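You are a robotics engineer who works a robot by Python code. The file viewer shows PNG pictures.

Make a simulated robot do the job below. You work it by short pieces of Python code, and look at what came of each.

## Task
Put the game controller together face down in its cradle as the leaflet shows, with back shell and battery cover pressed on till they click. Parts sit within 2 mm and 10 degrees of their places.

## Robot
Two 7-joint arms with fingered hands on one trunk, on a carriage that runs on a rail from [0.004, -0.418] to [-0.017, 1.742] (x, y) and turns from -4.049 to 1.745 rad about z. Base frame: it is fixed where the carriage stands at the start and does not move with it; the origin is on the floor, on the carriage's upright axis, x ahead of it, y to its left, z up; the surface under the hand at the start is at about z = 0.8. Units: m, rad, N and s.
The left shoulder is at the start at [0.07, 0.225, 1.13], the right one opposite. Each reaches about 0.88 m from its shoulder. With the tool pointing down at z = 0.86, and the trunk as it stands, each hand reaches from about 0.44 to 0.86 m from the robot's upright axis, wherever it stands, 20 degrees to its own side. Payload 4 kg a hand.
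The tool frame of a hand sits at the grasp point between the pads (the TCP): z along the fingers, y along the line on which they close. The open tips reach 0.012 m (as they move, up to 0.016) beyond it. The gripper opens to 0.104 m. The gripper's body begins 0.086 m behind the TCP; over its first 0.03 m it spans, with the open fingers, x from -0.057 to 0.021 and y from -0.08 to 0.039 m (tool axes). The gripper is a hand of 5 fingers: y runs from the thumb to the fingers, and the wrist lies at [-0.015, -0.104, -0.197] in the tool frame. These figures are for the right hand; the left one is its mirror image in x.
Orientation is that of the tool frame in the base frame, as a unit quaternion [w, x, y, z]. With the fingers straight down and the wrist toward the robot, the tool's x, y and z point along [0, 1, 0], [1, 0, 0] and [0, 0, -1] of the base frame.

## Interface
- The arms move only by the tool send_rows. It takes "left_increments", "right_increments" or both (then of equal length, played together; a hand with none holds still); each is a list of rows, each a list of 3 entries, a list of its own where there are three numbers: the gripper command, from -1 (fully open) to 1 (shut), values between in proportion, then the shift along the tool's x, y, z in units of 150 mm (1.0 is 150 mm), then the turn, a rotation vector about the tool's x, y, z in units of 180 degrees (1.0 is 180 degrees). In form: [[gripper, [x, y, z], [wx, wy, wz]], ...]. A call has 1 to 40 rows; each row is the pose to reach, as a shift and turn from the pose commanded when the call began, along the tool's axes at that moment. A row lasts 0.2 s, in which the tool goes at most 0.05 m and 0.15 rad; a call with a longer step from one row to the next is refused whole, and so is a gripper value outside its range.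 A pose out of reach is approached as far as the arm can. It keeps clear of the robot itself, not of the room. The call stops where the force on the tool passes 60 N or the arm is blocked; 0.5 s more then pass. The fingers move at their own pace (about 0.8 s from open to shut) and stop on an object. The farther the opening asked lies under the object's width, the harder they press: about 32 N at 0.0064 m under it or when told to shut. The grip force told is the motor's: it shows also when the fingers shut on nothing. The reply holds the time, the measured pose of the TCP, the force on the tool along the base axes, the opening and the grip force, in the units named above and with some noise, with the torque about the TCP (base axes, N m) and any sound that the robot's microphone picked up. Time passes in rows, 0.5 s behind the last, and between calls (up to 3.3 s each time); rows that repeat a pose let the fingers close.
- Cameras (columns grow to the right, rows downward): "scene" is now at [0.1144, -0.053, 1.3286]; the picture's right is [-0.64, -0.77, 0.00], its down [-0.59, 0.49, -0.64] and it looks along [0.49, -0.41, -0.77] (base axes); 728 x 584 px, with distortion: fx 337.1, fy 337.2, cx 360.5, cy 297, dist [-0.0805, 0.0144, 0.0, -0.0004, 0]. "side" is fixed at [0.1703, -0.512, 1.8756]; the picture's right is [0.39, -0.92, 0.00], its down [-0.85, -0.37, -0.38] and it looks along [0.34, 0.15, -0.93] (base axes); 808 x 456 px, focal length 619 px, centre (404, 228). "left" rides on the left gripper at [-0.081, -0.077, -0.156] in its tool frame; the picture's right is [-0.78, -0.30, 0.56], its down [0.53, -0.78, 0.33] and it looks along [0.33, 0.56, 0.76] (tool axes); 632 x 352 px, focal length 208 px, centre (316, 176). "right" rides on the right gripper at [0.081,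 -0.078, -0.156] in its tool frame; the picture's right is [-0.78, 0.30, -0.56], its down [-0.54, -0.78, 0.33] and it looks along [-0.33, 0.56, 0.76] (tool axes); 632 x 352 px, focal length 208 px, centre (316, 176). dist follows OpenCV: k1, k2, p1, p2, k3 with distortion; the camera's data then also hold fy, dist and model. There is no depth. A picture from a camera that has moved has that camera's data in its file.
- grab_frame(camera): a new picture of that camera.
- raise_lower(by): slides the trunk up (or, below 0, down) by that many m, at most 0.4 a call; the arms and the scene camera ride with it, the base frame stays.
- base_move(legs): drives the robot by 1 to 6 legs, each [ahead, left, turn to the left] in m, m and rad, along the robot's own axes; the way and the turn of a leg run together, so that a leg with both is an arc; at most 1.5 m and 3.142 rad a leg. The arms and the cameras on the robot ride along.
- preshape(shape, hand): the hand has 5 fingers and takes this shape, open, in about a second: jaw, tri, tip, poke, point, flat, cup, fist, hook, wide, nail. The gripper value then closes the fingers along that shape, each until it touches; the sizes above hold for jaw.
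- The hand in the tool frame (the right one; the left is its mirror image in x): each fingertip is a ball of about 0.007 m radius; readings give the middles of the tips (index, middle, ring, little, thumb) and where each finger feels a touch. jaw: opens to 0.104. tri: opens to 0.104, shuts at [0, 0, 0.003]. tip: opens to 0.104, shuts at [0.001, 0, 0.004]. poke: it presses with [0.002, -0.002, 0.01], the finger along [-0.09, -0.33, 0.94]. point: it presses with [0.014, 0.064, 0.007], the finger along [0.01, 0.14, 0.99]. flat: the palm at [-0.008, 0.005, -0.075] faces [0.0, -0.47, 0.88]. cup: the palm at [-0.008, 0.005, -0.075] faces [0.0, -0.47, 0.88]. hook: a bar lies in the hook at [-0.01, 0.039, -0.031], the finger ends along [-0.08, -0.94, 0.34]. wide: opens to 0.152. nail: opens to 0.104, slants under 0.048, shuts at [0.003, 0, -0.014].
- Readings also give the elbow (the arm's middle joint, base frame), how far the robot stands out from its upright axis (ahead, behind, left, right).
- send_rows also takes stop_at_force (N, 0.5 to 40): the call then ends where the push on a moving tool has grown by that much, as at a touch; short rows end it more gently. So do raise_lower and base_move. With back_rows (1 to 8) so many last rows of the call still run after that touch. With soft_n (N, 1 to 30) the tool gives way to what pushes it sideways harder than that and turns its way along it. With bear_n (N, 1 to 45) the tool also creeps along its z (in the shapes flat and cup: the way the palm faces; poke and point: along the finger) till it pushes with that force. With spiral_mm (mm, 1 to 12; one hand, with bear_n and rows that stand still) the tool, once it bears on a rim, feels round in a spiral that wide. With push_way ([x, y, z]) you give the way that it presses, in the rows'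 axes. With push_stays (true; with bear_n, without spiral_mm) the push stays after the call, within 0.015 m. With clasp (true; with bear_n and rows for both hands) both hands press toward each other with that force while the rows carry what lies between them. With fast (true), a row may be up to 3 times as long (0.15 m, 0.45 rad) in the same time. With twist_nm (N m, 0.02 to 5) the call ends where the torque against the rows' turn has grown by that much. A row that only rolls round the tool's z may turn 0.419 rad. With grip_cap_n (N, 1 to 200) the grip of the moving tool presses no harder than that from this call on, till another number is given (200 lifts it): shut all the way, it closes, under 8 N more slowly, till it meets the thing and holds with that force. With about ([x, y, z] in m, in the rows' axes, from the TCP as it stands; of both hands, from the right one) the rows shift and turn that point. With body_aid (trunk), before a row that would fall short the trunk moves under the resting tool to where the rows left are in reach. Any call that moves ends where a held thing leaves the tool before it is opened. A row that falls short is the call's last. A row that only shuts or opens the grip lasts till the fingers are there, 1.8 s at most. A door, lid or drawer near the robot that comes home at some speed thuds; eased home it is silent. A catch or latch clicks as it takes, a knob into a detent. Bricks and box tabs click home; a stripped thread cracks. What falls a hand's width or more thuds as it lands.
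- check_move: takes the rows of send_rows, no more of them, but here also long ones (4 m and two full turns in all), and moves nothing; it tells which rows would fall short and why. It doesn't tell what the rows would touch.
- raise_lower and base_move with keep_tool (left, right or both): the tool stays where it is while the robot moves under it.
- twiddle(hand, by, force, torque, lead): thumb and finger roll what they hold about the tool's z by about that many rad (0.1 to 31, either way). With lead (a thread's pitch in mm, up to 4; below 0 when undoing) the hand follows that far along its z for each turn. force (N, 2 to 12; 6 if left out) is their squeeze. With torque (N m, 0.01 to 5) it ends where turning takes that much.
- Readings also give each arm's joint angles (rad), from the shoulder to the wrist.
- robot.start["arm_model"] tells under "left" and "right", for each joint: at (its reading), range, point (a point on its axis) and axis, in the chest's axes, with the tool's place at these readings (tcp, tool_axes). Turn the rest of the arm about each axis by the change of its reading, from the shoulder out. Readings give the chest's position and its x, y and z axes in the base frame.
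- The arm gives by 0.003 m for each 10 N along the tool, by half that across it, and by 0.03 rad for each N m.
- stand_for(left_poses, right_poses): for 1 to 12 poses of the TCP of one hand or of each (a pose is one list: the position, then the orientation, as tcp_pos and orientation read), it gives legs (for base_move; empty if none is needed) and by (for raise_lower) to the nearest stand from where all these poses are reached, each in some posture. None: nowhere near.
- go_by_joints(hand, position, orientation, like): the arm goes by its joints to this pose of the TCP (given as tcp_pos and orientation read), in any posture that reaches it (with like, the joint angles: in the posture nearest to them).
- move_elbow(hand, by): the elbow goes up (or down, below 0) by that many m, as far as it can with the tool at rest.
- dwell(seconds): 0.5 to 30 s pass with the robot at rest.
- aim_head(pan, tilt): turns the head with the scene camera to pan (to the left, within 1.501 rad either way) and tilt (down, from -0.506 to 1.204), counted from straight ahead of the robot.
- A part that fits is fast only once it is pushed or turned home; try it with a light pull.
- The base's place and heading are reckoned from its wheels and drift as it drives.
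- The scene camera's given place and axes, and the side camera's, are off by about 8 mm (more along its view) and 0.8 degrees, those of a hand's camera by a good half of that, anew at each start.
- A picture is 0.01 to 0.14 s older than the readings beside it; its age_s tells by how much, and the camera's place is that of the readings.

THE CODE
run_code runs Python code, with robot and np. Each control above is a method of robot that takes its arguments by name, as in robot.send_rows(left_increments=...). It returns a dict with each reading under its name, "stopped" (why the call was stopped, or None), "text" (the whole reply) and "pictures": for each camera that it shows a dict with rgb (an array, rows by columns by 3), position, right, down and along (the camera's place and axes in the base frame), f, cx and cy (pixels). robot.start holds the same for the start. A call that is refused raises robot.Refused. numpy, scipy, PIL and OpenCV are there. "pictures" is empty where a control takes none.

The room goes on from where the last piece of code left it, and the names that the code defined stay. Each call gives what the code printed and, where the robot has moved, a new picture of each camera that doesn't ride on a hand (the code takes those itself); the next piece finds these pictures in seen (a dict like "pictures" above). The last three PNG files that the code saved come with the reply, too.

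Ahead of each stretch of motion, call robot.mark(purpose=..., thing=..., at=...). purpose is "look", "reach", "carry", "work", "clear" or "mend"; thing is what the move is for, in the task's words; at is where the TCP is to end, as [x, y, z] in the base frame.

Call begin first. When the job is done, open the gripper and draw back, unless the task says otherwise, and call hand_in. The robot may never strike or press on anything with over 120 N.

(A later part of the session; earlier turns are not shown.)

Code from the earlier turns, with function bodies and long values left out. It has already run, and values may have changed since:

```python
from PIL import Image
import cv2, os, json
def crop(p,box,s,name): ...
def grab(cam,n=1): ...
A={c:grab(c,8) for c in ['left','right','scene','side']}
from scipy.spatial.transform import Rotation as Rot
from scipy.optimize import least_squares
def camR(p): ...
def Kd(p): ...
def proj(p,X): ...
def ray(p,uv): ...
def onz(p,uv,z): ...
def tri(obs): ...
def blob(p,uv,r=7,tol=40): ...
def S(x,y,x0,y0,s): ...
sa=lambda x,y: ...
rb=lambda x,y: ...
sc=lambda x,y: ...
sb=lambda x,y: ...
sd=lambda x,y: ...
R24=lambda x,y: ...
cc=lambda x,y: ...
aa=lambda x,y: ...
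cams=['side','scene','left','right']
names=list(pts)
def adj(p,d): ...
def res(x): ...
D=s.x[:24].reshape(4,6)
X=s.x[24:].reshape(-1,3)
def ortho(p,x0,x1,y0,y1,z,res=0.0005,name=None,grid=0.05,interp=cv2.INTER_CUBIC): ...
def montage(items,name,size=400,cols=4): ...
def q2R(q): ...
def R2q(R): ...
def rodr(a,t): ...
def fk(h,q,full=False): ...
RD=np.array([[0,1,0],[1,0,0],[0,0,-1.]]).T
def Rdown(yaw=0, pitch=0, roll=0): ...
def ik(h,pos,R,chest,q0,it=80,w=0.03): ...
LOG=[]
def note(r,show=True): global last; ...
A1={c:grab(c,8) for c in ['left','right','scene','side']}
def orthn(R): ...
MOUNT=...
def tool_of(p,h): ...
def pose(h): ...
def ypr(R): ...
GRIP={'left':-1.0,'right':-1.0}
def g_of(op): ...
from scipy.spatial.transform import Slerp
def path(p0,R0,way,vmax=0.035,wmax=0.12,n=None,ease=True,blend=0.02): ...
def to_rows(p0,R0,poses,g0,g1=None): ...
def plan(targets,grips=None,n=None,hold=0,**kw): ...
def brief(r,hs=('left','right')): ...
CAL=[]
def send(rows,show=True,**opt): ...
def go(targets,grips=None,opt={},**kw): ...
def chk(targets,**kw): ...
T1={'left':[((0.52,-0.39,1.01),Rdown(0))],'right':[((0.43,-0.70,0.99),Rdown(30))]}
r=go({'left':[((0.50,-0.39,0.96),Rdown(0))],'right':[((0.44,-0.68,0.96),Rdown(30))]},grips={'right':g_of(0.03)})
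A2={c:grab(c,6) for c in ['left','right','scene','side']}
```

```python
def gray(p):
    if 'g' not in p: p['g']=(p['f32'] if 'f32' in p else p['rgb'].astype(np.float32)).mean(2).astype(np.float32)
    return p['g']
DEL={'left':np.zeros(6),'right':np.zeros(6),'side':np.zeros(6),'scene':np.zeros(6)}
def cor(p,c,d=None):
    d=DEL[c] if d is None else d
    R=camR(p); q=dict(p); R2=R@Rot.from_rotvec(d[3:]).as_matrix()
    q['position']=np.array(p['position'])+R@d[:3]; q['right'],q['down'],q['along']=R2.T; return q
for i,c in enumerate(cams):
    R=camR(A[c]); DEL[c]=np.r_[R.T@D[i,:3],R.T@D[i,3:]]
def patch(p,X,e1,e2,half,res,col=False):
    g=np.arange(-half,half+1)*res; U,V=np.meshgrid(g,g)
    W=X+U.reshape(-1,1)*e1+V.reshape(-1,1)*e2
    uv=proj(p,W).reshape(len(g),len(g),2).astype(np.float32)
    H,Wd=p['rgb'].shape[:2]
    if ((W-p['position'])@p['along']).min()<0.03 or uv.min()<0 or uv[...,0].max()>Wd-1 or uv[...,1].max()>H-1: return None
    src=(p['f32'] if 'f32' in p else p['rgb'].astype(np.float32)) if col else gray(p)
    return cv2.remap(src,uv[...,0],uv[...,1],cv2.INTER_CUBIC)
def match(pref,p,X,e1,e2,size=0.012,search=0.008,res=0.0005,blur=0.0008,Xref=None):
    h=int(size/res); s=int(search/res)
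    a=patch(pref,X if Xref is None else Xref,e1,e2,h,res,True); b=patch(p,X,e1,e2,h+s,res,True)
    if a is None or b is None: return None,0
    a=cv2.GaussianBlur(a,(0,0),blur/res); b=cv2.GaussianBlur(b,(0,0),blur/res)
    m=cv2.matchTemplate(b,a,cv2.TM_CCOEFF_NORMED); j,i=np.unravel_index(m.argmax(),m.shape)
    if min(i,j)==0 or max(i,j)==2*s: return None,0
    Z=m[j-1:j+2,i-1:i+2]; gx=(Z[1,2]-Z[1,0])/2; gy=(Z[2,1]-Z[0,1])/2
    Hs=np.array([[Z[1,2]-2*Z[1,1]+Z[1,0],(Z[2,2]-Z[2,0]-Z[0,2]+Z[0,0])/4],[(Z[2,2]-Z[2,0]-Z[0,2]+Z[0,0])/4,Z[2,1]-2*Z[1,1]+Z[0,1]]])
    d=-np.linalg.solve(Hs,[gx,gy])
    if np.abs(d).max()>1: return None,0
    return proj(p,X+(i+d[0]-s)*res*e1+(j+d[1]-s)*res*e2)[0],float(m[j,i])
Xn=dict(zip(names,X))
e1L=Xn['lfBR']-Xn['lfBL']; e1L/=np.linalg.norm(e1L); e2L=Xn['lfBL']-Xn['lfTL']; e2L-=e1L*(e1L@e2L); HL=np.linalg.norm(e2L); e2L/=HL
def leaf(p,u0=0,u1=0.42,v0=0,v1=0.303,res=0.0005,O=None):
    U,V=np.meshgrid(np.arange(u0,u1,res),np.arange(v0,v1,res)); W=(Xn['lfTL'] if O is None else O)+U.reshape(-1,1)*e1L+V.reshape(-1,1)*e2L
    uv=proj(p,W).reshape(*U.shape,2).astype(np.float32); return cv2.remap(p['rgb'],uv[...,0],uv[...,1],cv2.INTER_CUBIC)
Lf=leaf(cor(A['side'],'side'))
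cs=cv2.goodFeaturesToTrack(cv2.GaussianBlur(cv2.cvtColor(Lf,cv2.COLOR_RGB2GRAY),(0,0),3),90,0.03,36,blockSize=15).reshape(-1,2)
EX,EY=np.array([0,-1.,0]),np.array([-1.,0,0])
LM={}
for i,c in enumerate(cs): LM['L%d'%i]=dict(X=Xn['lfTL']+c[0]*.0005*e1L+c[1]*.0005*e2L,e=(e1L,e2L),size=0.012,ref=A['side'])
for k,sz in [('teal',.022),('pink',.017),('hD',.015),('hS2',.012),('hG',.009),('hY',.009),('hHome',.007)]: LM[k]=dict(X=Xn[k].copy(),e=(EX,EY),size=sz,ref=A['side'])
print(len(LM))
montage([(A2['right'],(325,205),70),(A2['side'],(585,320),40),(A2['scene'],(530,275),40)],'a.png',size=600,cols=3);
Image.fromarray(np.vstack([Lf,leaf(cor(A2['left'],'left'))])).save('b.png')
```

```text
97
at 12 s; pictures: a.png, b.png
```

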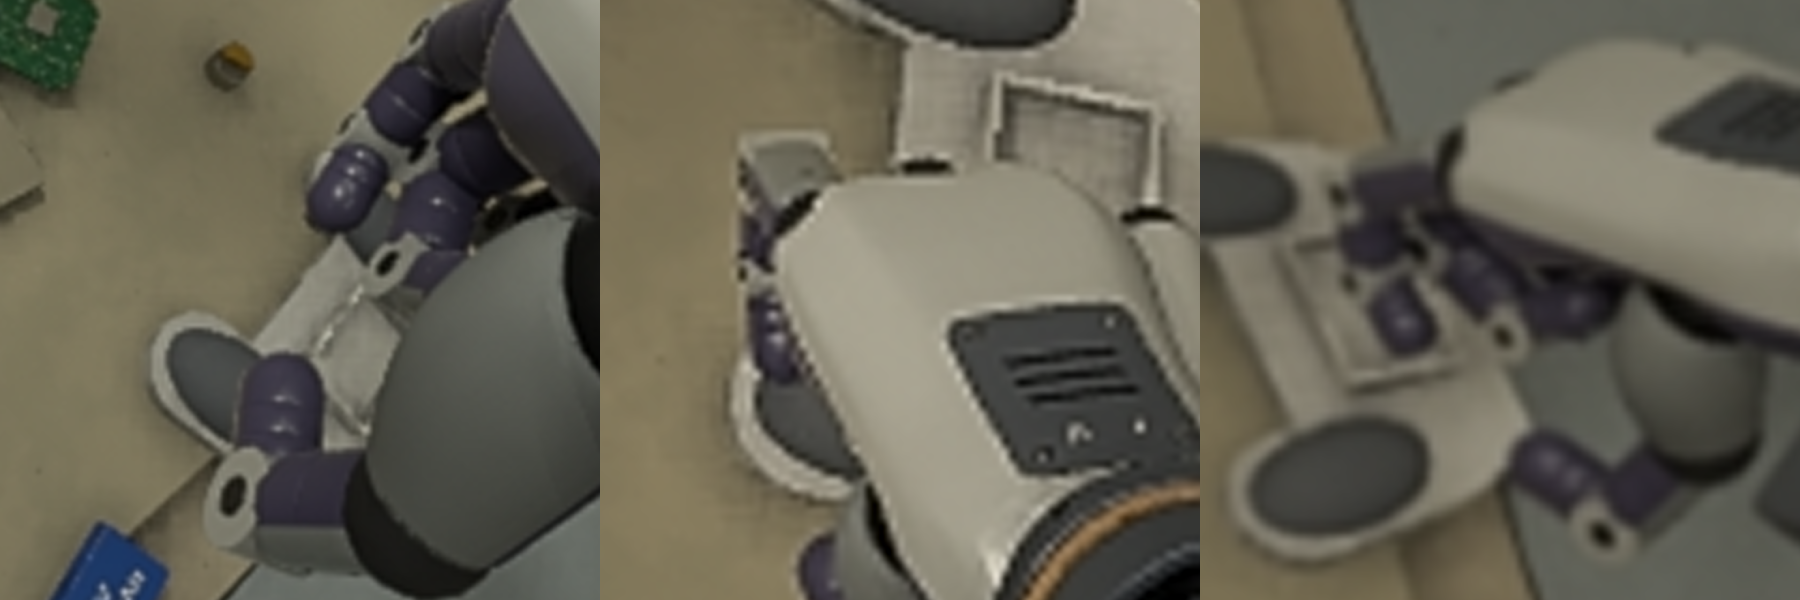

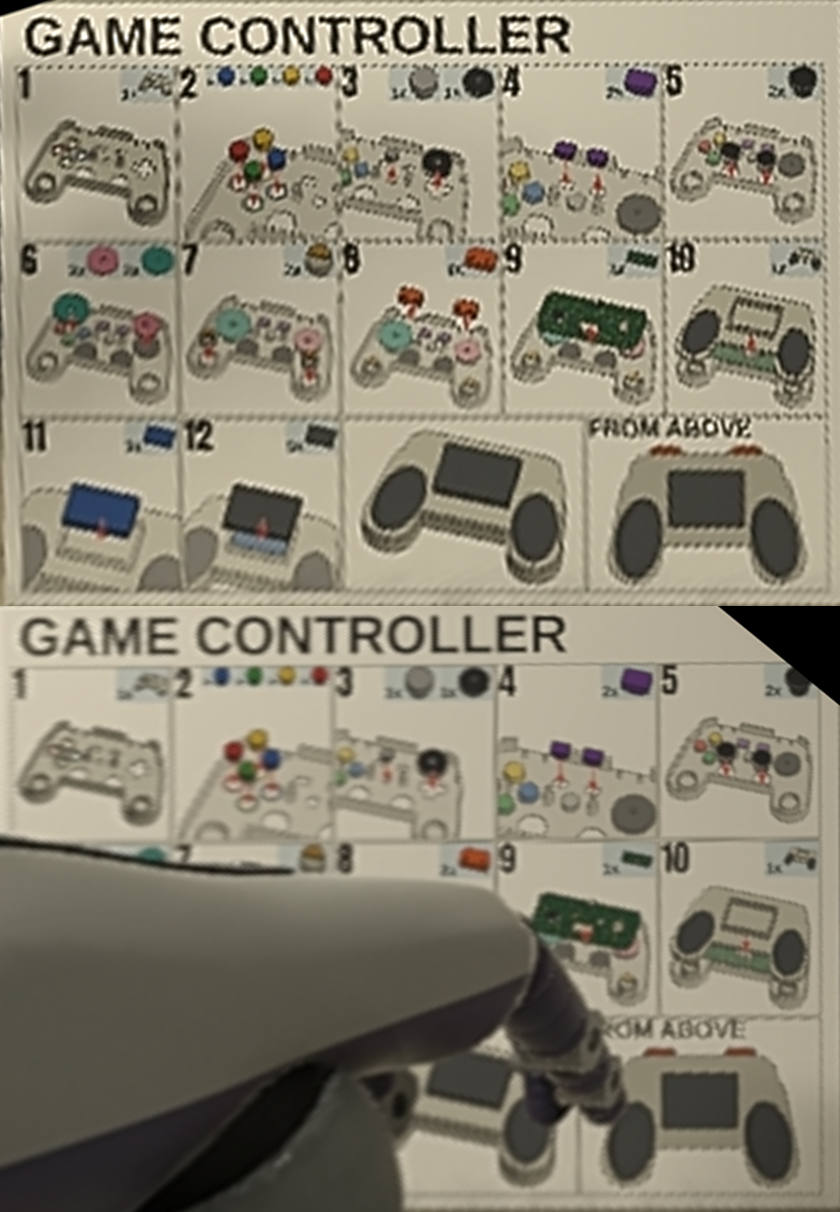

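```python
VIEWS=[]  # dict(c,p,epoch,obs)
def addview(c,p,epoch=1): VIEWS.append(dict(c=c,p=p,epoch=epoch,obs={})); return VIEWS[-1]
DRIFT=np.zeros(3)
def vcam(v,DELs=None,dr=None,extra=None):
    DELs=DELs or DEL; dr=DRIFT if dr is None else dr
    q=cor(v['p'],v['c'],DELs[v['c']])
    if v['epoch']==0 and v['c']!='side':
        Rz=Rot.from_euler('z',dr[2]).as_matrix(); q['position']=Rz@q['position']+[dr[0],dr[1],0]
        for k in ['right','down','along']: q[k]=Rz@q[k]
    return q
for c in ['side','scene','left','right']: addview(c,A[c],0)
for c in ['scene','left','right']: addview(c,A1[c])
for c in ['left','right']: addview(c,A2[c])
def observe(v,search=0.008,thr=0.8,keys=None):
    q=vcam(v); ref=vcam(VIEWS[0])
    for k,l in LM.items():
        if keys is not None and k not in keys: continue
        if l.get('gone'): continue
        if 'uv' not in l: l['uv']=proj(ref,l['X'])[0]; l['v']=0
        if v is VIEWS[l['v']]: v['obs'][k]=l['uv']; continue
        rf=vcam(VIEWS[l['v']])
        n=np.cross(*l['e']); rr=ray(rf,l['uv'])[0]; Xr=rf['position']+rr*((l['X']-rf['position'])@n)/(rr@n)
        uv,sc_=match(rf,q,l['X'],*l['e'],size=l['size'],search=search,Xref=Xr)
        v['obs'].pop(k,None)
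        if uv is not None and sc_>thr: v['obs'][k]=uv
SIG={'side':(.006,.012),'scene':(.006,.012),'left':(.004,.006),'right':(.004,.006)}
EXTRA=[]  # extra residual functions (DELs,Xdict)->list
def bundle(verbose=True,iters=3):
    global DRIFT
    keys=[k for k in LM if sum(k in v['obs'] for v in VIEWS)>=2]; ki={k:i for i,k in enumerate(keys)}
    O=[(np.array([ki[k] for k in v['obs'] if k in ki],int),np.array([v['obs'][k] for k in v['obs'] if k in ki]).reshape(-1,2)) for v in VIEWS]
    Wt=[np.ones(len(o[0])) for o in O]; Xc=np.array([LM[k]['X'] for k in keys])
    def unpack(x): return {c:x[6*i:6*i+6] for i,c in enumerate(cams)},x[24:27]
    def solveX(x):
        Ds,dr=unpack(x); M=np.zeros((len(keys),3,3)); b=np.zeros((len(keys),3)); qs=[]
        for v,(idx,uv),w in zip(VIEWS,O,Wt):
            q=vcam(v,Ds,dr); qs.append(q)
            if not len(idx): continue
            r_=ray(q,uv); dist=np.linalg.norm(Xc[idx]-q['position'],axis=1); ww=w*(q['f']/dist/1000)**2
            Q=(np.eye(3)-r_[:,:,None]*r_[:,None,:])*ww[:,None,None]; M[idx]+=Q; b[idx]+=Q@q['position']
        M+=1e-6*np.eye(3); b+=1e-6*Xc
        return np.linalg.solve(M,b[...,None])[...,0],qs
    def f(x,raw=False):
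        Xs,qs=solveX(x); Ds,dr=unpack(x); rs=[proj(q,Xs[idx])-uv if len(idx) else np.zeros((0,2)) for q,(idx,uv) in zip(qs,O)]
        if raw: return rs,Xs
        out=[(r_*np.sqrt(w)[:,None]).ravel()/0.25 for r_,w in zip(rs,Wt)]
        for c in cams: out+=[Ds[c][:3]/SIG[c][0],Ds[c][3:]/SIG[c][1]]
        out.append(dr/[.01,.01,.02])
        for fn in EXTRA: out.append(np.array(fn(Ds,dict(zip(keys,Xs)))).ravel())
        return np.concatenate(out)
    x=np.r_[np.concatenate([DEL[c] for c in cams]),DRIFT]
    for it in range(iters):
        s=least_squares(f,x,x_scale=1e-3,diff_step=None,max_nfev=15); x=s.x; rs,Xc=f(x,True)
        Wt=[1/(1+(np.linalg.norm(r_,axis=1)/0.4)**2)**1.5 for r_ in rs]
    Ds,DRIFT=unpack(x); DEL.update(Ds)
    for k,xx in zip(keys,Xc): LM[k]['X']=xx
    sd_=np.sqrt(np.diag(np.linalg.inv(s.jac.T@s.jac)))
    if verbose:
        for i,c in enumerate(cams): print(c,(DEL[c]*1000).round(1),'+-',(sd_[6*i:6*i+6]*1000).round(1))
        print('drift',DRIFT)
        print([(v['c'][0]+str(i),len(r_),round(float(np.median(np.linalg.norm(r_,axis=1))),2) if len(r_) else 0) for i,(v,r_) in enumerate(zip(VIEWS,rs))])
    return rs
for v in VIEWS: observe(v,0.010)
bundle()
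for v in VIEWS: observe(v,0.004)
bundle()
for k in LM:
    if k[0]!='L': print(k,LM[k]['X'],sum(k in v['obs'] for v in VIEWS))
```

```text
side [ 2.4  6.4  8.5 -2.2  2.9 -6.4] +- [1.7 2.  1.8 1.7 1.9 1.4]
scene [-3.   2.6 10.8  2.4 -6.7 -0.9] +- [1.2 1.5 1.5 1.6 1.8 1.3]
left [-0.7  5.4 -1.7  8.  -8.2 -6.3] +- [1.3 0.8 1.2 1.7 0.9 0.8]
right [ -7.9   4.    2.9   3.6 -18.2  -5.6] +- [1.5 1.5 1.4 2.1 2.3 1.7]
drift [-0.0032 -0.0018  0.0004]
[('s0', 97, 0.06), ('s1', 96, 0.05), ('l2', 66, 0.06), ('r3', 38, 0.05), ('s4', 61, 0.1), ('l5', 43, 0.18), ('r6', 0, 0), ('l7', 64, 0.06), ('r8', 11, 0.19)]
side [ 2.3  6.6  8.7 -2.1  2.8 -6.4] +- [1.7 2.  1.8 1.7 1.9 1.4]
scene [-3.   2.7 10.8  2.4 -6.9 -0.8] +- [1.2 1.5 1.5 1.6 1.8 1.3]
left [-0.8  5.6 -1.7  7.9 -8.3 -6.3] +- [1.3 0.8 1.2 1.7 0.9 0.8]
right [ -7.8   3.8   2.8   3.4 -18.4  -5.9] +- [1.4 1.5 1.4 2.1 2.1 1.6]
drift [-0.0032 -0.0018  0.0003]
[('s0', 96, 0.06), ('s1', 95, 0.05), ('l2', 66, 0.06), ('r3', 40, 0.06), ('s4', 61, 0.11), ('l5', 41, 0.16), ('r6', 0, 0), ('l7', 63, 0.07), ('r8', 13, 0.18)]
teal [ 0.5784 -0.2679  0.8086] 5
pink [ 0.541  -0.269   0.8109] 6
hD [ 0.4801 -0.4246  0.8255] 7
hS2 [ 0.4556 -0.4033  0.8283] 5
hG [ 0.4659 -0.3413  0.8256] 6
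hY [ 0.4919 -0.3407  0.8255] 7
hHome [ 0.4786 -0.3827  0.8255] 7
at 12 s; pictures: none, as the robot has not moved
```

```python
robot.mark(purpose='reach',thing='front shell, and the shoulder button under it',at=[0.481,-0.383,0.875])
T={'left':[((0.481,-0.383,0.875),Rdown(0))],'right':[((0.47,-0.56,0.89),Rdown(65))]}
r=go(T)
print(r['left_elbow'],r['right_elbow'],r['left_joint angles'],r['right_joint angles'])
A3={c:grab(c,6) for c in ['left','right','scene','side']}
for c in ['left','right']: observe(addview(c,A3[c]),0.008)
bundle()
crop(A3['left'],(0,0,632,352),2.4,'a.png')
crop(A3['right'],(0,0,632,352),2.4,'b.png');
```

```text
t 13.8 stopped: None
  left [ 0.4787 -0.3822  0.874 ] [ 0.1 -0.2  0.1] F [-0.6, -0.2, -0.1] T [-0.01, -0.01, -0.01] open 0.102 gf 0.2
  right [ 0.4708 -0.5606  0.8887] [65.2  0.1  0.1] F [-0.3, 0.1, 0.1] T [0.03, 0.05, -0.03] open 0.03 gf 0.1
  > left joints allow a turn about the tool's z of: [4.189, -0.698]
  > right joints allow a turn about the tool's z of: [2.094, -2.967]
[0.2931, -0.0589, 1.0562] [0.2237, -0.8821, 1.175] [0.709, 0.353, -1.332, 1.843, 0.141, -1.518, 1.344] [0.859, 1.0, -1.335, 1.847, 1.367, -0.714, -0.429]
side [ 3.6  2.2  1.5 -3.7  5.8 -2.9] +- [1.4 1.7 1.6 1.5 1.4 1.1]
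scene [-2.9  0.5  8.8  4.5 -3.2  2. ] +- [1.  1.4 1.3 1.3 1.5 1.1]
left [-1.5 -0.4 -3.   9.5 -4.5 -2.8] +- [1.  0.7 1.1 1.  0.7 0.7]
right [ -4.4   4.9   0.8  -0.  -12.8  -2. ] +- [1.1 0.6 1.3 1.1 0.9 0.9]
drift [-0.0017 -0.0001  0.0011]
[('s0', 96, 0.06), ('s1', 95, 0.04), ('l2', 66, 0.05), ('r3', 40, 0.05), ('s4', 61, 0.05), ('l5', 41, 0.25), ('r6', 0, 0), ('l7', 63, 0.64), ('r8', 13, 0.62), ('l9', 62, 0.15), ('r10', 50, 0.07)]
at 14 s; pictures: scene, side, a.png, b.png
```

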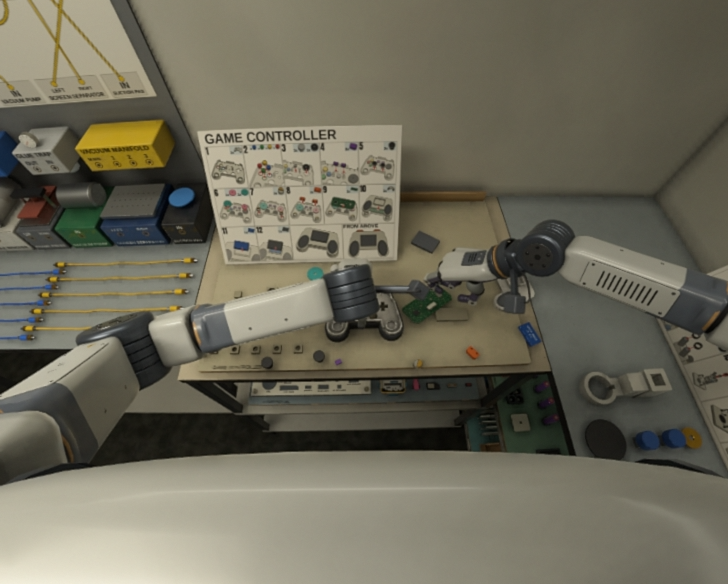

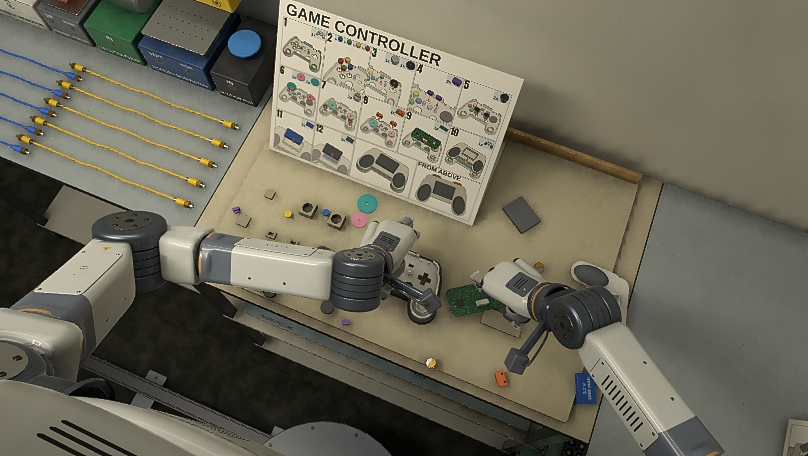

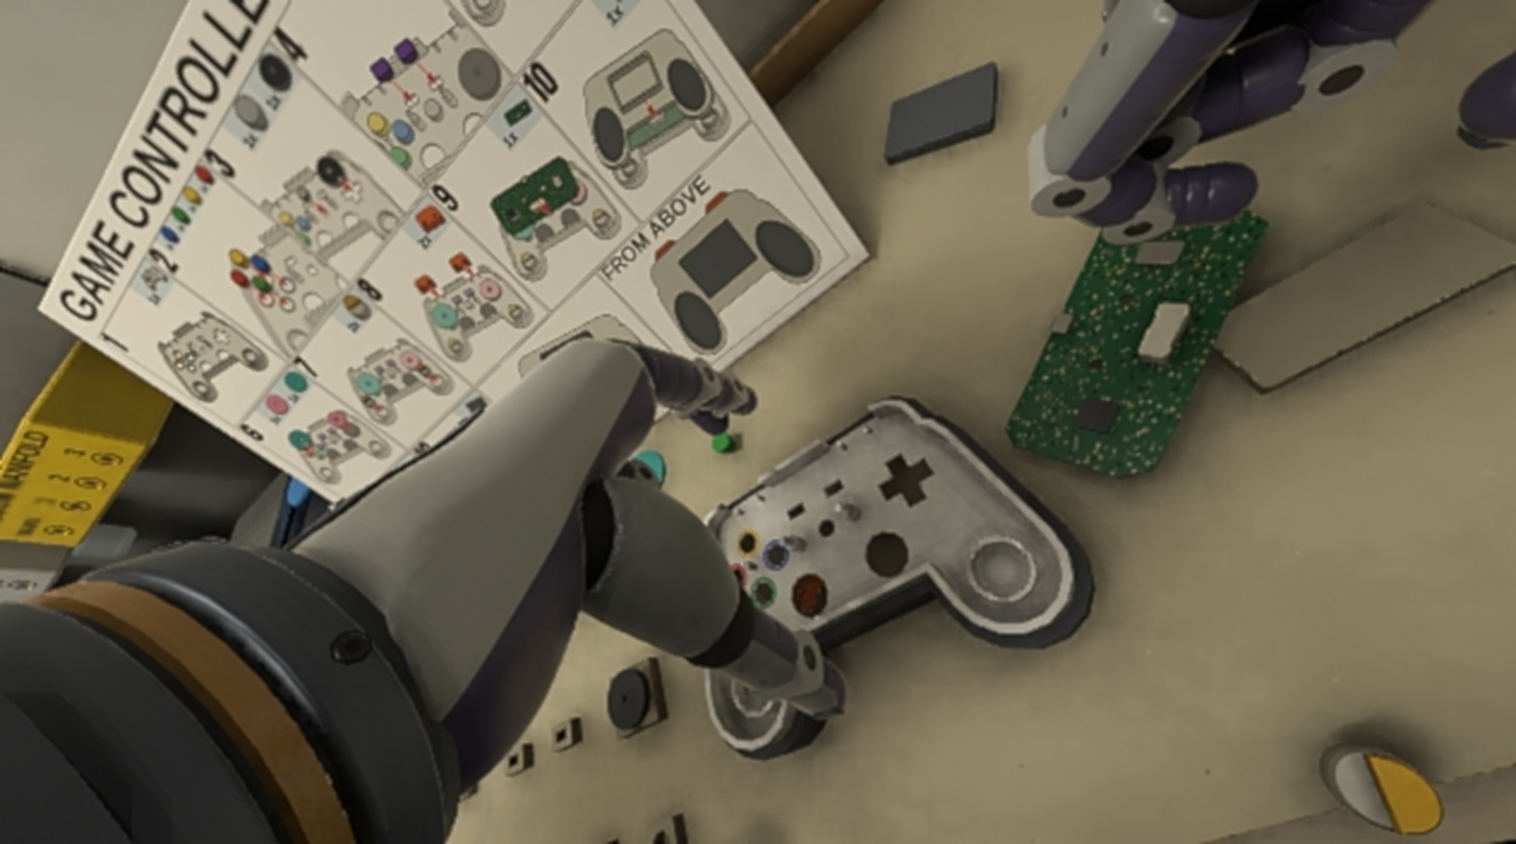

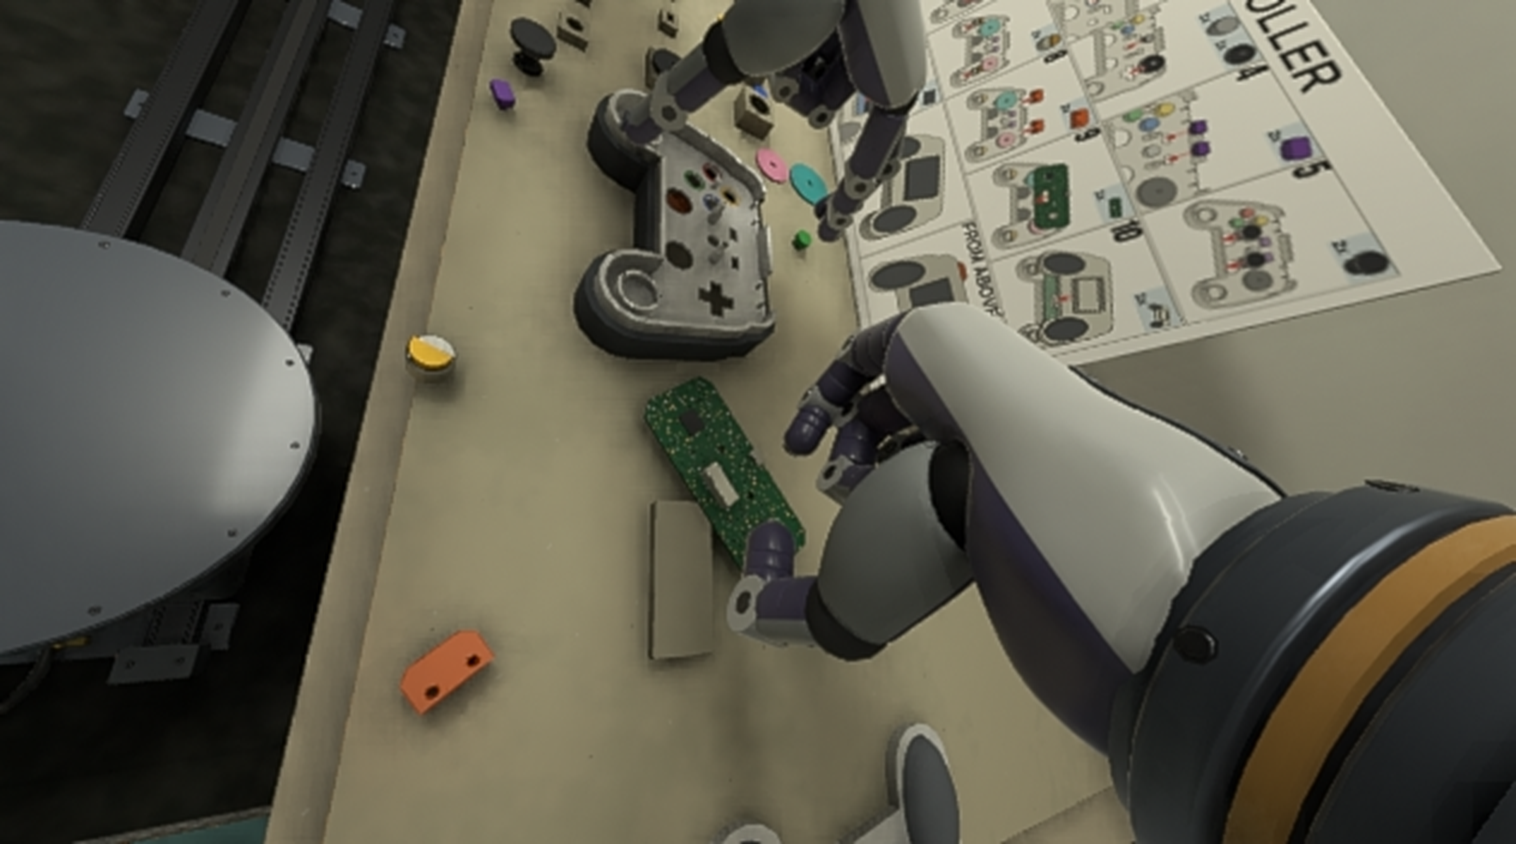

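```python
for c in CAL: print(c[0],(c[1]*1000).round(1),(c[2]*1000).round(1))
for r in LOG:
    print(r['time_s'],r['left_tcp_pos'],r['left_orientation'],r['right_tcp_pos'],r['chest position'],r['robot x, y, heading'],r['left_joint angles'])
def pnp(v):
    q=vcam(v); ks=list(v['obs']); Xs=np.array([LM[k]['X'] for k in ks]); uv=np.array([v['obs'][k] for k in ks])
    s=least_squares(lambda d:(proj(adj(q,d),Xs)-uv).ravel(),np.zeros(6),loss='cauchy',f_scale=0.2,x_scale=1e-3)
    return s.x,np.median(np.abs(s.fun))
for i,v in enumerate(VIEWS):
    if len(v['obs'])>8: d,e=pnp(v); print(i,v['c'],(d*1000).round(1),round(e,3))
for i in range(3):
    print(robot.check_move(left_increments=[[-1,[0,0,0],[0,0,0]]])['text'], pose('left')[0])
```

```text
left [ 1.2 -0.8 -0.3] [-0.6 -0.3 -2.3]
right [ 0.1 -0.2  0.8] [ 3.4 -3.3  2.2]
left [ 0.3 -0.1 -1. ] [ 0.6 -1.1  1.1]
right [-0.5 -0.8  0.5] [-0.8  2.6  2.8]
3.0 [0.6155, -0.0331, 1.1068] [0.0, 0.708, 0.707, 0.0] [0.3438, -0.5212, 1.0824] [-0.0006, 0.0003, 1.2992] [-0.0037, -0.0025, 0.0] [1.185, 0.131, -1.044, 1.534, 0.529, -1.702, 1.035]
5.9 [0.6188, -0.4173, 1.1085] [-0.001, 0.709, 0.705, 0.0] [0.3444, -0.905, 1.0808] [0.0042, -0.3812, 1.2998] [0.0044, -0.3801, -0.01] [1.185, 0.131, -1.044, 1.534, 0.529, -1.702, 1.033]
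7.3 [0.6206, -0.4157, 1.1067] [-0.001, 0.709, 0.705, 0.0] [0.3437, -0.9042, 1.0812] [0.0043, -0.3798, 1.3] [0.0044, -0.3803, -0.008] [1.185, 0.131, -1.044, 1.534, 0.529, -1.702, 1.033]
8.2 [0.6205, -0.4158, 1.1067] [-0.001, 0.709, 0.705, 0.0] [0.3437, -0.9043, 1.0812] [0.0043, -0.3799, 1.3] [0.0044, -0.3803, -0.008] [1.185, 0.131, -1.044, 1.534, 0.529, -1.702, 1.035]
9.1 [0.6206, -0.4158, 1.1067] [-0.001, 0.709, 0.705, 0.0] [0.3437, -0.9042, 1.0813] [0.0043, -0.3799, 1.3] [0.0044, -0.3803, -0.008] [1.185, 0.131, -1.044, 1.534, 0.529, -1.702, 1.033]
11.7 [0.5015, -0.3904, 0.9621] [0.001, 0.706, 0.708, 0.001] [0.4386, -0.6807, 0.9593] [0.0045, -0.3799, 1.3003] [0.0045, -0.3803, -0.008] [0.841, 0.307, -1.23, 1.911, 0.284, -1.684, 1.272]
13.8 [0.4786, -0.3819, 0.875] [0.001, 0.707, 0.707, 0.001] [0.4709, -0.5615, 0.8882] [0.0052, -0.3789, 1.3009] [0.0045, -0.3803, -0.008] [0.709, 0.353, -1.332, 1.843, 0.141, -1.518, 1.344]
0 side [-0.  -0.1 -0.1  0.1 -0.1  0. ] 0.033
1 scene [-0.2  0.8 -0.8 -0.7 -1.1 -0.9] 0.022
2 left [-0.1 -0.1  0.   0.2 -0.1  0.2] 0.024
3 right [ 0.1  0.1  0.5 -0.3  0.6 -0.1] 0.02
4 scene [-0.1 -1.5 -0.6  1.2 -0.6  1.5] 0.032
5 left [ 0.6 -0.2  0.7  0.1  1.5 -0.9] 0.045
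7 left [-0.9  0.1  0.4 -0.7  1.3  0.9] 0.044
8 right [-0.2  0.9 -0.4 -3.2 -0.3 -0.5] 0.052
9 left [ 0.1 -0.2  0.8 -0.5  2.  -0. ] 0.035
10 right [-0.2  0.4 -0.  -0.  -0.  -1.1] 0.032
every row is in reach
left fingertips at the last pose, as now bent (base frame): [[0.536, -0.39, 0.871], [0.537, -0.373, 0.87], [0.472, -0.357, 0.929], [0.47, -0.346, 0.936], [0.418, -0.381, 0.873]] [ 0.4787 -0.3822  0.874 ]
every row is in reach
left fingertips at the last pose, as now bent (base frame): [[0.536, -0.39, 0.871], [0.537, -0.373, 0.87], [0.472, -0.357, 0.929], [0.47, -0.346, 0.936], [0.418, -0.381, 0.873]] [ 0.4787 -0.3822  0.874 ]
every row is in reach
left fingertips at the last pose, as now bent (base frame): [[0.536, -0.39, 0.871], [0.537, -0.373, 0.87], [0.472, -0.357, 0.929], [0.47, -0.346, 0.936], [0.418, -0.381, 0.873]] [ 0.4787 -0.3822  0.874 ]
at 14 s; pictures: scene, side
```

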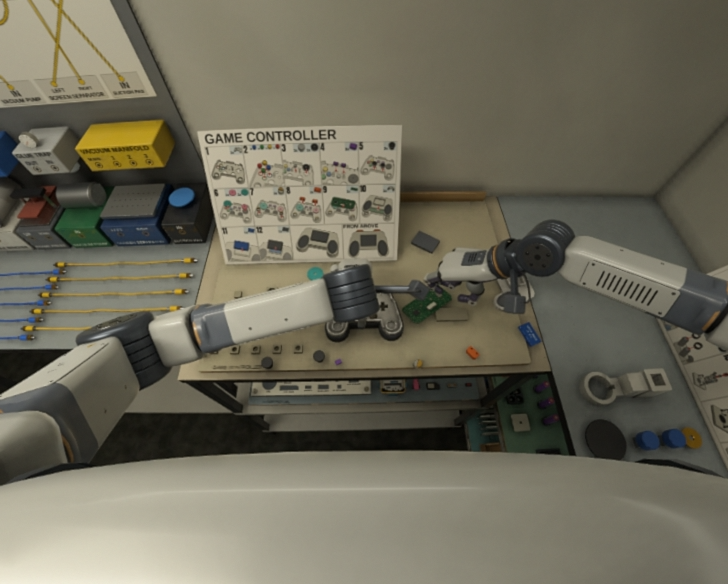

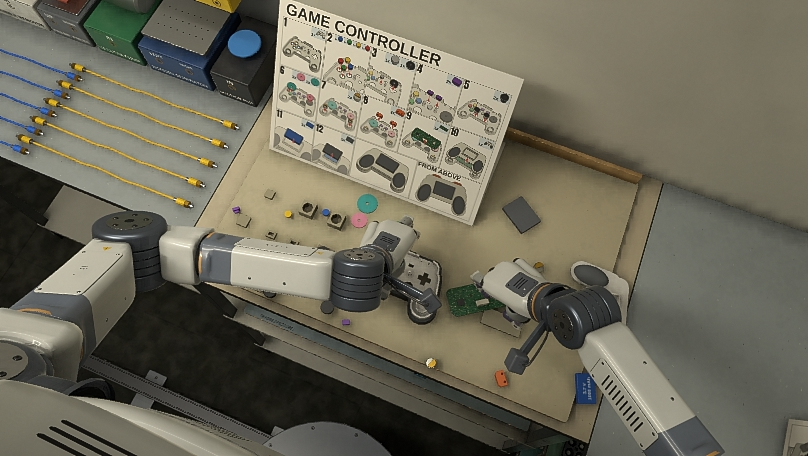

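```python
def setpose(p,t,R):
    q=dict(p); q['position']=np.array(t); q['right'],q['down'],q['along']=R.T; return q
def prior_cam(v,DELs=None,dr=None):
    DELs=DELs or DEL; dr=DRIFT if dr is None else dr
    R=camR(v['p']); d=DELs[v['c']]; t=np.array(v['p']['position'])+R@d[:3]; R=R@Rot.from_rotvec(d[3:]).as_matrix()
    if v['epoch']==0 and v['c']!='side':
        Rz=Rot.from_euler('z',dr[2]).as_matrix(); t=Rz@t+[dr[0],dr[1],0]; R=Rz@R
    return t,R
def vcam(v):
    if 't' not in v: v['t'],v['R']=prior_cam(v)
    gray(v['p']); return setpose(v['p'],v['t'],v['R'])
def skew(a):
    a=np.atleast_2d(a); K=np.zeros((len(a),3,3)); K[:,0,1]=-a[:,2];K[:,0,2]=a[:,1];K[:,1,0]=a[:,2];K[:,1,2]=-a[:,0];K[:,2,0]=-a[:,1];K[:,2,1]=a[:,0]; return K
def vjac(v,Xs):
    q=vcam(v); u=proj(q,Xs); JX=np.stack([(proj(q,Xs+1e-6*e)-u)/1e-6 for e in np.eye(3)],2)
    return u,JX,np.concatenate([-JX,JX@skew(Xs-v['t'])],2)
SP=np.r_[[0.0008]*3,[0.0016]*3]; SPX=0.10
def prior_res(v,Ds=None,dr=None):
    t,R=prior_cam(v,Ds,dr); return np.r_[v['t']-t,Rot.from_matrix(v['R']@R.T).as_rotvec()]/SP
def rw(r): return 1/(1+(np.linalg.norm(r,axis=1)/0.25)**2)
def bundle(iters=8,verbose=True):
    global DRIFT
    keys=[k for k in LM if sum(k in v['obs'] for v in VIEWS)>=2]; ki={k:i for i,k in enumerate(keys)}
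    nv=len(VIEWS); o1=27; o2=27+6*nv; N=o2+3*len(keys)
    for it in range(iters):
        H=np.zeros((N,N)); g=np.zeros(N); Xs=np.array([LM[k]['X'] for k in keys]); med=[]
        for i,v in enumerate(VIEWS):
            vcam(v); sl=slice(o1+6*i,o1+6*i+6); ks=[k for k in v['obs'] if k in ki]
            if ks:
                idx=np.array([ki[k] for k in ks]); u,JX,JP=vjac(v,Xs[idx]); r_=u-np.array([v['obs'][k] for k in ks])
                w=(rw(r_) if it>1 else 1/(1+np.linalg.norm(r_,axis=1)))/SPX**2; med.append(np.median(np.linalg.norm(r_,axis=1)))
                H[sl,sl]+=np.einsum('n,nai,naj->ij',w,JP,JP); g[sl]+=np.einsum('n,nai,na->i',w,JP,r_)
                for n_,j in enumerate(idx):
                    s2=slice(o2+3*j,o2+3*j+3); H[s2,s2]+=w[n_]*JX[n_].T@JX[n_]; c_=w[n_]*JP[n_].T@JX[n_]; H[sl,s2]+=c_; H[s2,sl]+=c_.T; g[s2]+=w[n_]*JX[n_].T@r_[n_]
            else: med.append(0)
            ci=cams.index(v['c']); r0=prior_res(v); J=np.zeros((6,15)); J[:,9:]=np.diag(1/SP)
            for a in range(6):
                Ds=dict(DEL); Ds[v['c']]=DEL[v['c']]+1e-6*np.eye(6)[a]; J[:,a]=(prior_res(v,Ds)-r0)/1e-6
            if v['epoch']==0:
                for a in range(3): J[:,6+a]=(prior_res(v,None,DRIFT+1e-6*np.eye(3)[a])-r0)/1e-6
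            ii=np.r_[6*ci+np.arange(6),24,25,26,o1+6*i+np.arange(6)]; H[np.ix_(ii,ii)]+=J.T@J; g[ii]+=J.T@r0
        for ci,c in enumerate(cams):
            s_=np.repeat(SIG[c],3); ii=6*ci+np.arange(6); H[ii,ii]+=1/s_**2; g[ii]+=DEL[c]/s_**2
        s_=np.array([.01,.01,.02]); ii=np.arange(24,27); H[ii,ii]+=1/s_**2; g[ii]+=DRIFT/s_**2
        for c,fn in EXTRA:
            ii=6*cams.index(c)+np.arange(6); r0=fn(DEL[c]); J=np.stack([(fn(DEL[c]+1e-6*e)-r0)/1e-6 for e in np.eye(6)],1); H[np.ix_(ii,ii)]+=J.T@J; g[ii]+=J.T@r0
        ii=np.arange(o2,N); H[ii,ii]+=1/0.02**2
        dx=-np.linalg.solve(H,g)
        for ci,c in enumerate(cams): DEL[c]=DEL[c]+dx[6*ci:6*ci+6]
        DRIFT=DRIFT+dx[24:27]
        for i,v in enumerate(VIEWS):
            d=dx[o1+6*i:o1+6*i+6]; v['t']=v['t']+d[:3]; v['R']=Rot.from_rotvec(d[3:]).as_matrix()@v['R']
        for k,j in ki.items(): LM[k]['X']=LM[k]['X']+dx[o2+3*j:o2+3*j+3]
    for k,j in ki.items():
        s2=slice(o2+3*j,o2+3*j+3); LM[k]['sd']=float(np.sqrt(np.trace(np.linalg.inv(H[s2,s2]))))
    if verbose:
        sd_=np.sqrt(np.diag(np.linalg.inv(H)))
        for i,c in enumerate(cams): print(c,(DEL[c]*1000).round(1),'+-',(sd_[6*i:6*i+6]*1000).round(1))
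        print('views',[(v['c'][0]+str(i),len(v['obs']),round(float(m),2)) for i,(v,m) in enumerate(zip(VIEWS,med))][-12:])
        pr=np.array([prior_res(v)*SP for v in VIEWS if v['c'] in('left','right')]); print('prior rms',(np.sqrt((pr**2).mean(0))*1000).round(2))
def locate(v,iters=8):
    ks=[k for k in v['obs'] if LM[k].get('sd',1)<0.001]; vcam(v)
    if not ks: return 0,0,9
    Xs=np.array([LM[k]['X'] for k in ks]); uv=np.array([v['obs'][k] for k in ks])
    for it in range(iters):
        u,JX,JP=vjac(v,Xs); r_=u-uv; w=(rw(r_) if it>2 else 1/(1+np.linalg.norm(r_,axis=1)))/SPX**2
        H=np.einsum('n,nai,naj->ij',w,JP,JP)+np.diag(1/SP**2); g=np.einsum('n,nai,na->i',w,JP,r_)+prior_res(v)/SP
        d=-np.linalg.solve(H,g); v['t']=v['t']+d[:3]; v['R']=Rot.from_rotvec(d[3:]).as_matrix()@v['R']
    J=np.c_[np.eye(3),-skew(v['R'][:,2]*0.19)[0]]
    return len(ks),float(np.median(np.linalg.norm(r_,axis=1))),float(np.sqrt(np.trace(J@np.linalg.inv(H)@J.T)))
def vtool(v,d=None):
    d=DEL[v['c']] if d is None else d; vcam(v)
    Rn=v['R']@Rot.from_rotvec(d[3:]).as_matrix().T; tn=v['t']-Rn@d[:3]
    t,Rm=MOUNT[v['c']]; R=Rn@Rm.T; return tn-R@t,R
def toolcam(c,p,d=None):
    d=DEL[c] if d is None else d; t,Rm=MOUNT[c]; return setpose(p,t+Rm@d[:3],Rm@Rot.from_rotvec(d[3:]).as_matrix())
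EXTRA=[]
bundle()
for i,v in enumerate(VIEWS):
    if v['c'] in('left','right'): p,R=vtool(v); print(i,v['c'],p,ypr(R).round(2))
for k in LM:
    if k[0]!='L': print(k,LM[k]['X'],LM[k]['sd'])
ortho(vcam(VIEWS[9]),0.33,0.64,-0.64,-0.25,0.808,0.00025,'a.png',grid=0.02);
ortho(vcam(VIEWS[10]),0.33,0.64,-0.64,-0.25,0.808,0.00025,'b.png',grid=0.02);
```

```text
side [ 2.7  2.3 -0.2 -2.3  6.4 -3.1] +- [1.9 2.  2.3 2.2 2.4 2.7]
scene [-2.9  0.   7.6  5.7 -3.6  2. ] +- [1.4 1.6 1.7 2.  2.2 2.3]
left [-2.9 -1.1 -4.7  9.  -4.3 -3.1] +- [1.3 1.2 1.4 2.1 1.7 2.1]
right [ -3.5   4.   -0.3  -0.1 -11.8  -2.2] +- [1.3 1.2 1.5 2.  1.8 2.1]
views [('s0', 97, 0.05), ('s1', 95, 0.03), ('l2', 66, 0.03), ('r3', 40, 0.03), ('s4', 61, 0.06), ('l5', 41, 0.05), ('r6', 0, 0.0), ('l7', 63, 0.04), ('r8', 13, 0.05), ('l9', 62, 0.03), ('r10', 50, 0.03)]
prior rms [0.38 0.13 0.36 0.5  0.57 0.62]
2 left [ 0.6145 -0.032   1.1069] [ 0.01 -0.1   0.01]
3 right [ 0.3427 -0.5204  1.0829] [ 0.08 -0.06 -0.06]
5 left [ 0.6195 -0.416   1.1068] [-0.43 -0.07  0.01]
6 right [ 0.344  -0.9021  1.0836] [-0.43 -0.19 -0.04]
7 left [ 0.5015 -0.3913  0.9617] [ 0.07 -0.13 -0.01]
8 right [ 0.4386 -0.6807  0.9595] [29.98  0.25 -0.08]
9 left [ 0.4789 -0.3824  0.8742] [ 0.05 -0.16  0.05]
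10 right [ 0.4709 -0.5604  0.8887] [65.19  0.08  0.11]
teal [ 0.5834 -0.2704  0.8111] 0.0002480567625242416
pink [ 0.5457 -0.2713  0.8133] 0.0001949263803689257
hD [ 0.4838 -0.4276  0.828 ] 0.00016449025724417046
hS2 [ 0.4602 -0.4058  0.8281] 0.0004096983284403136
hG [ 0.47   -0.3436  0.828 ] 0.0001828618567518358
hY [ 0.4961 -0.3431  0.8279] 0.00017109707250646865
hHome [ 0.4825 -0.3854  0.8279] 0.0001629769239008774
at 14 s; pictures: a.png, b.png
```

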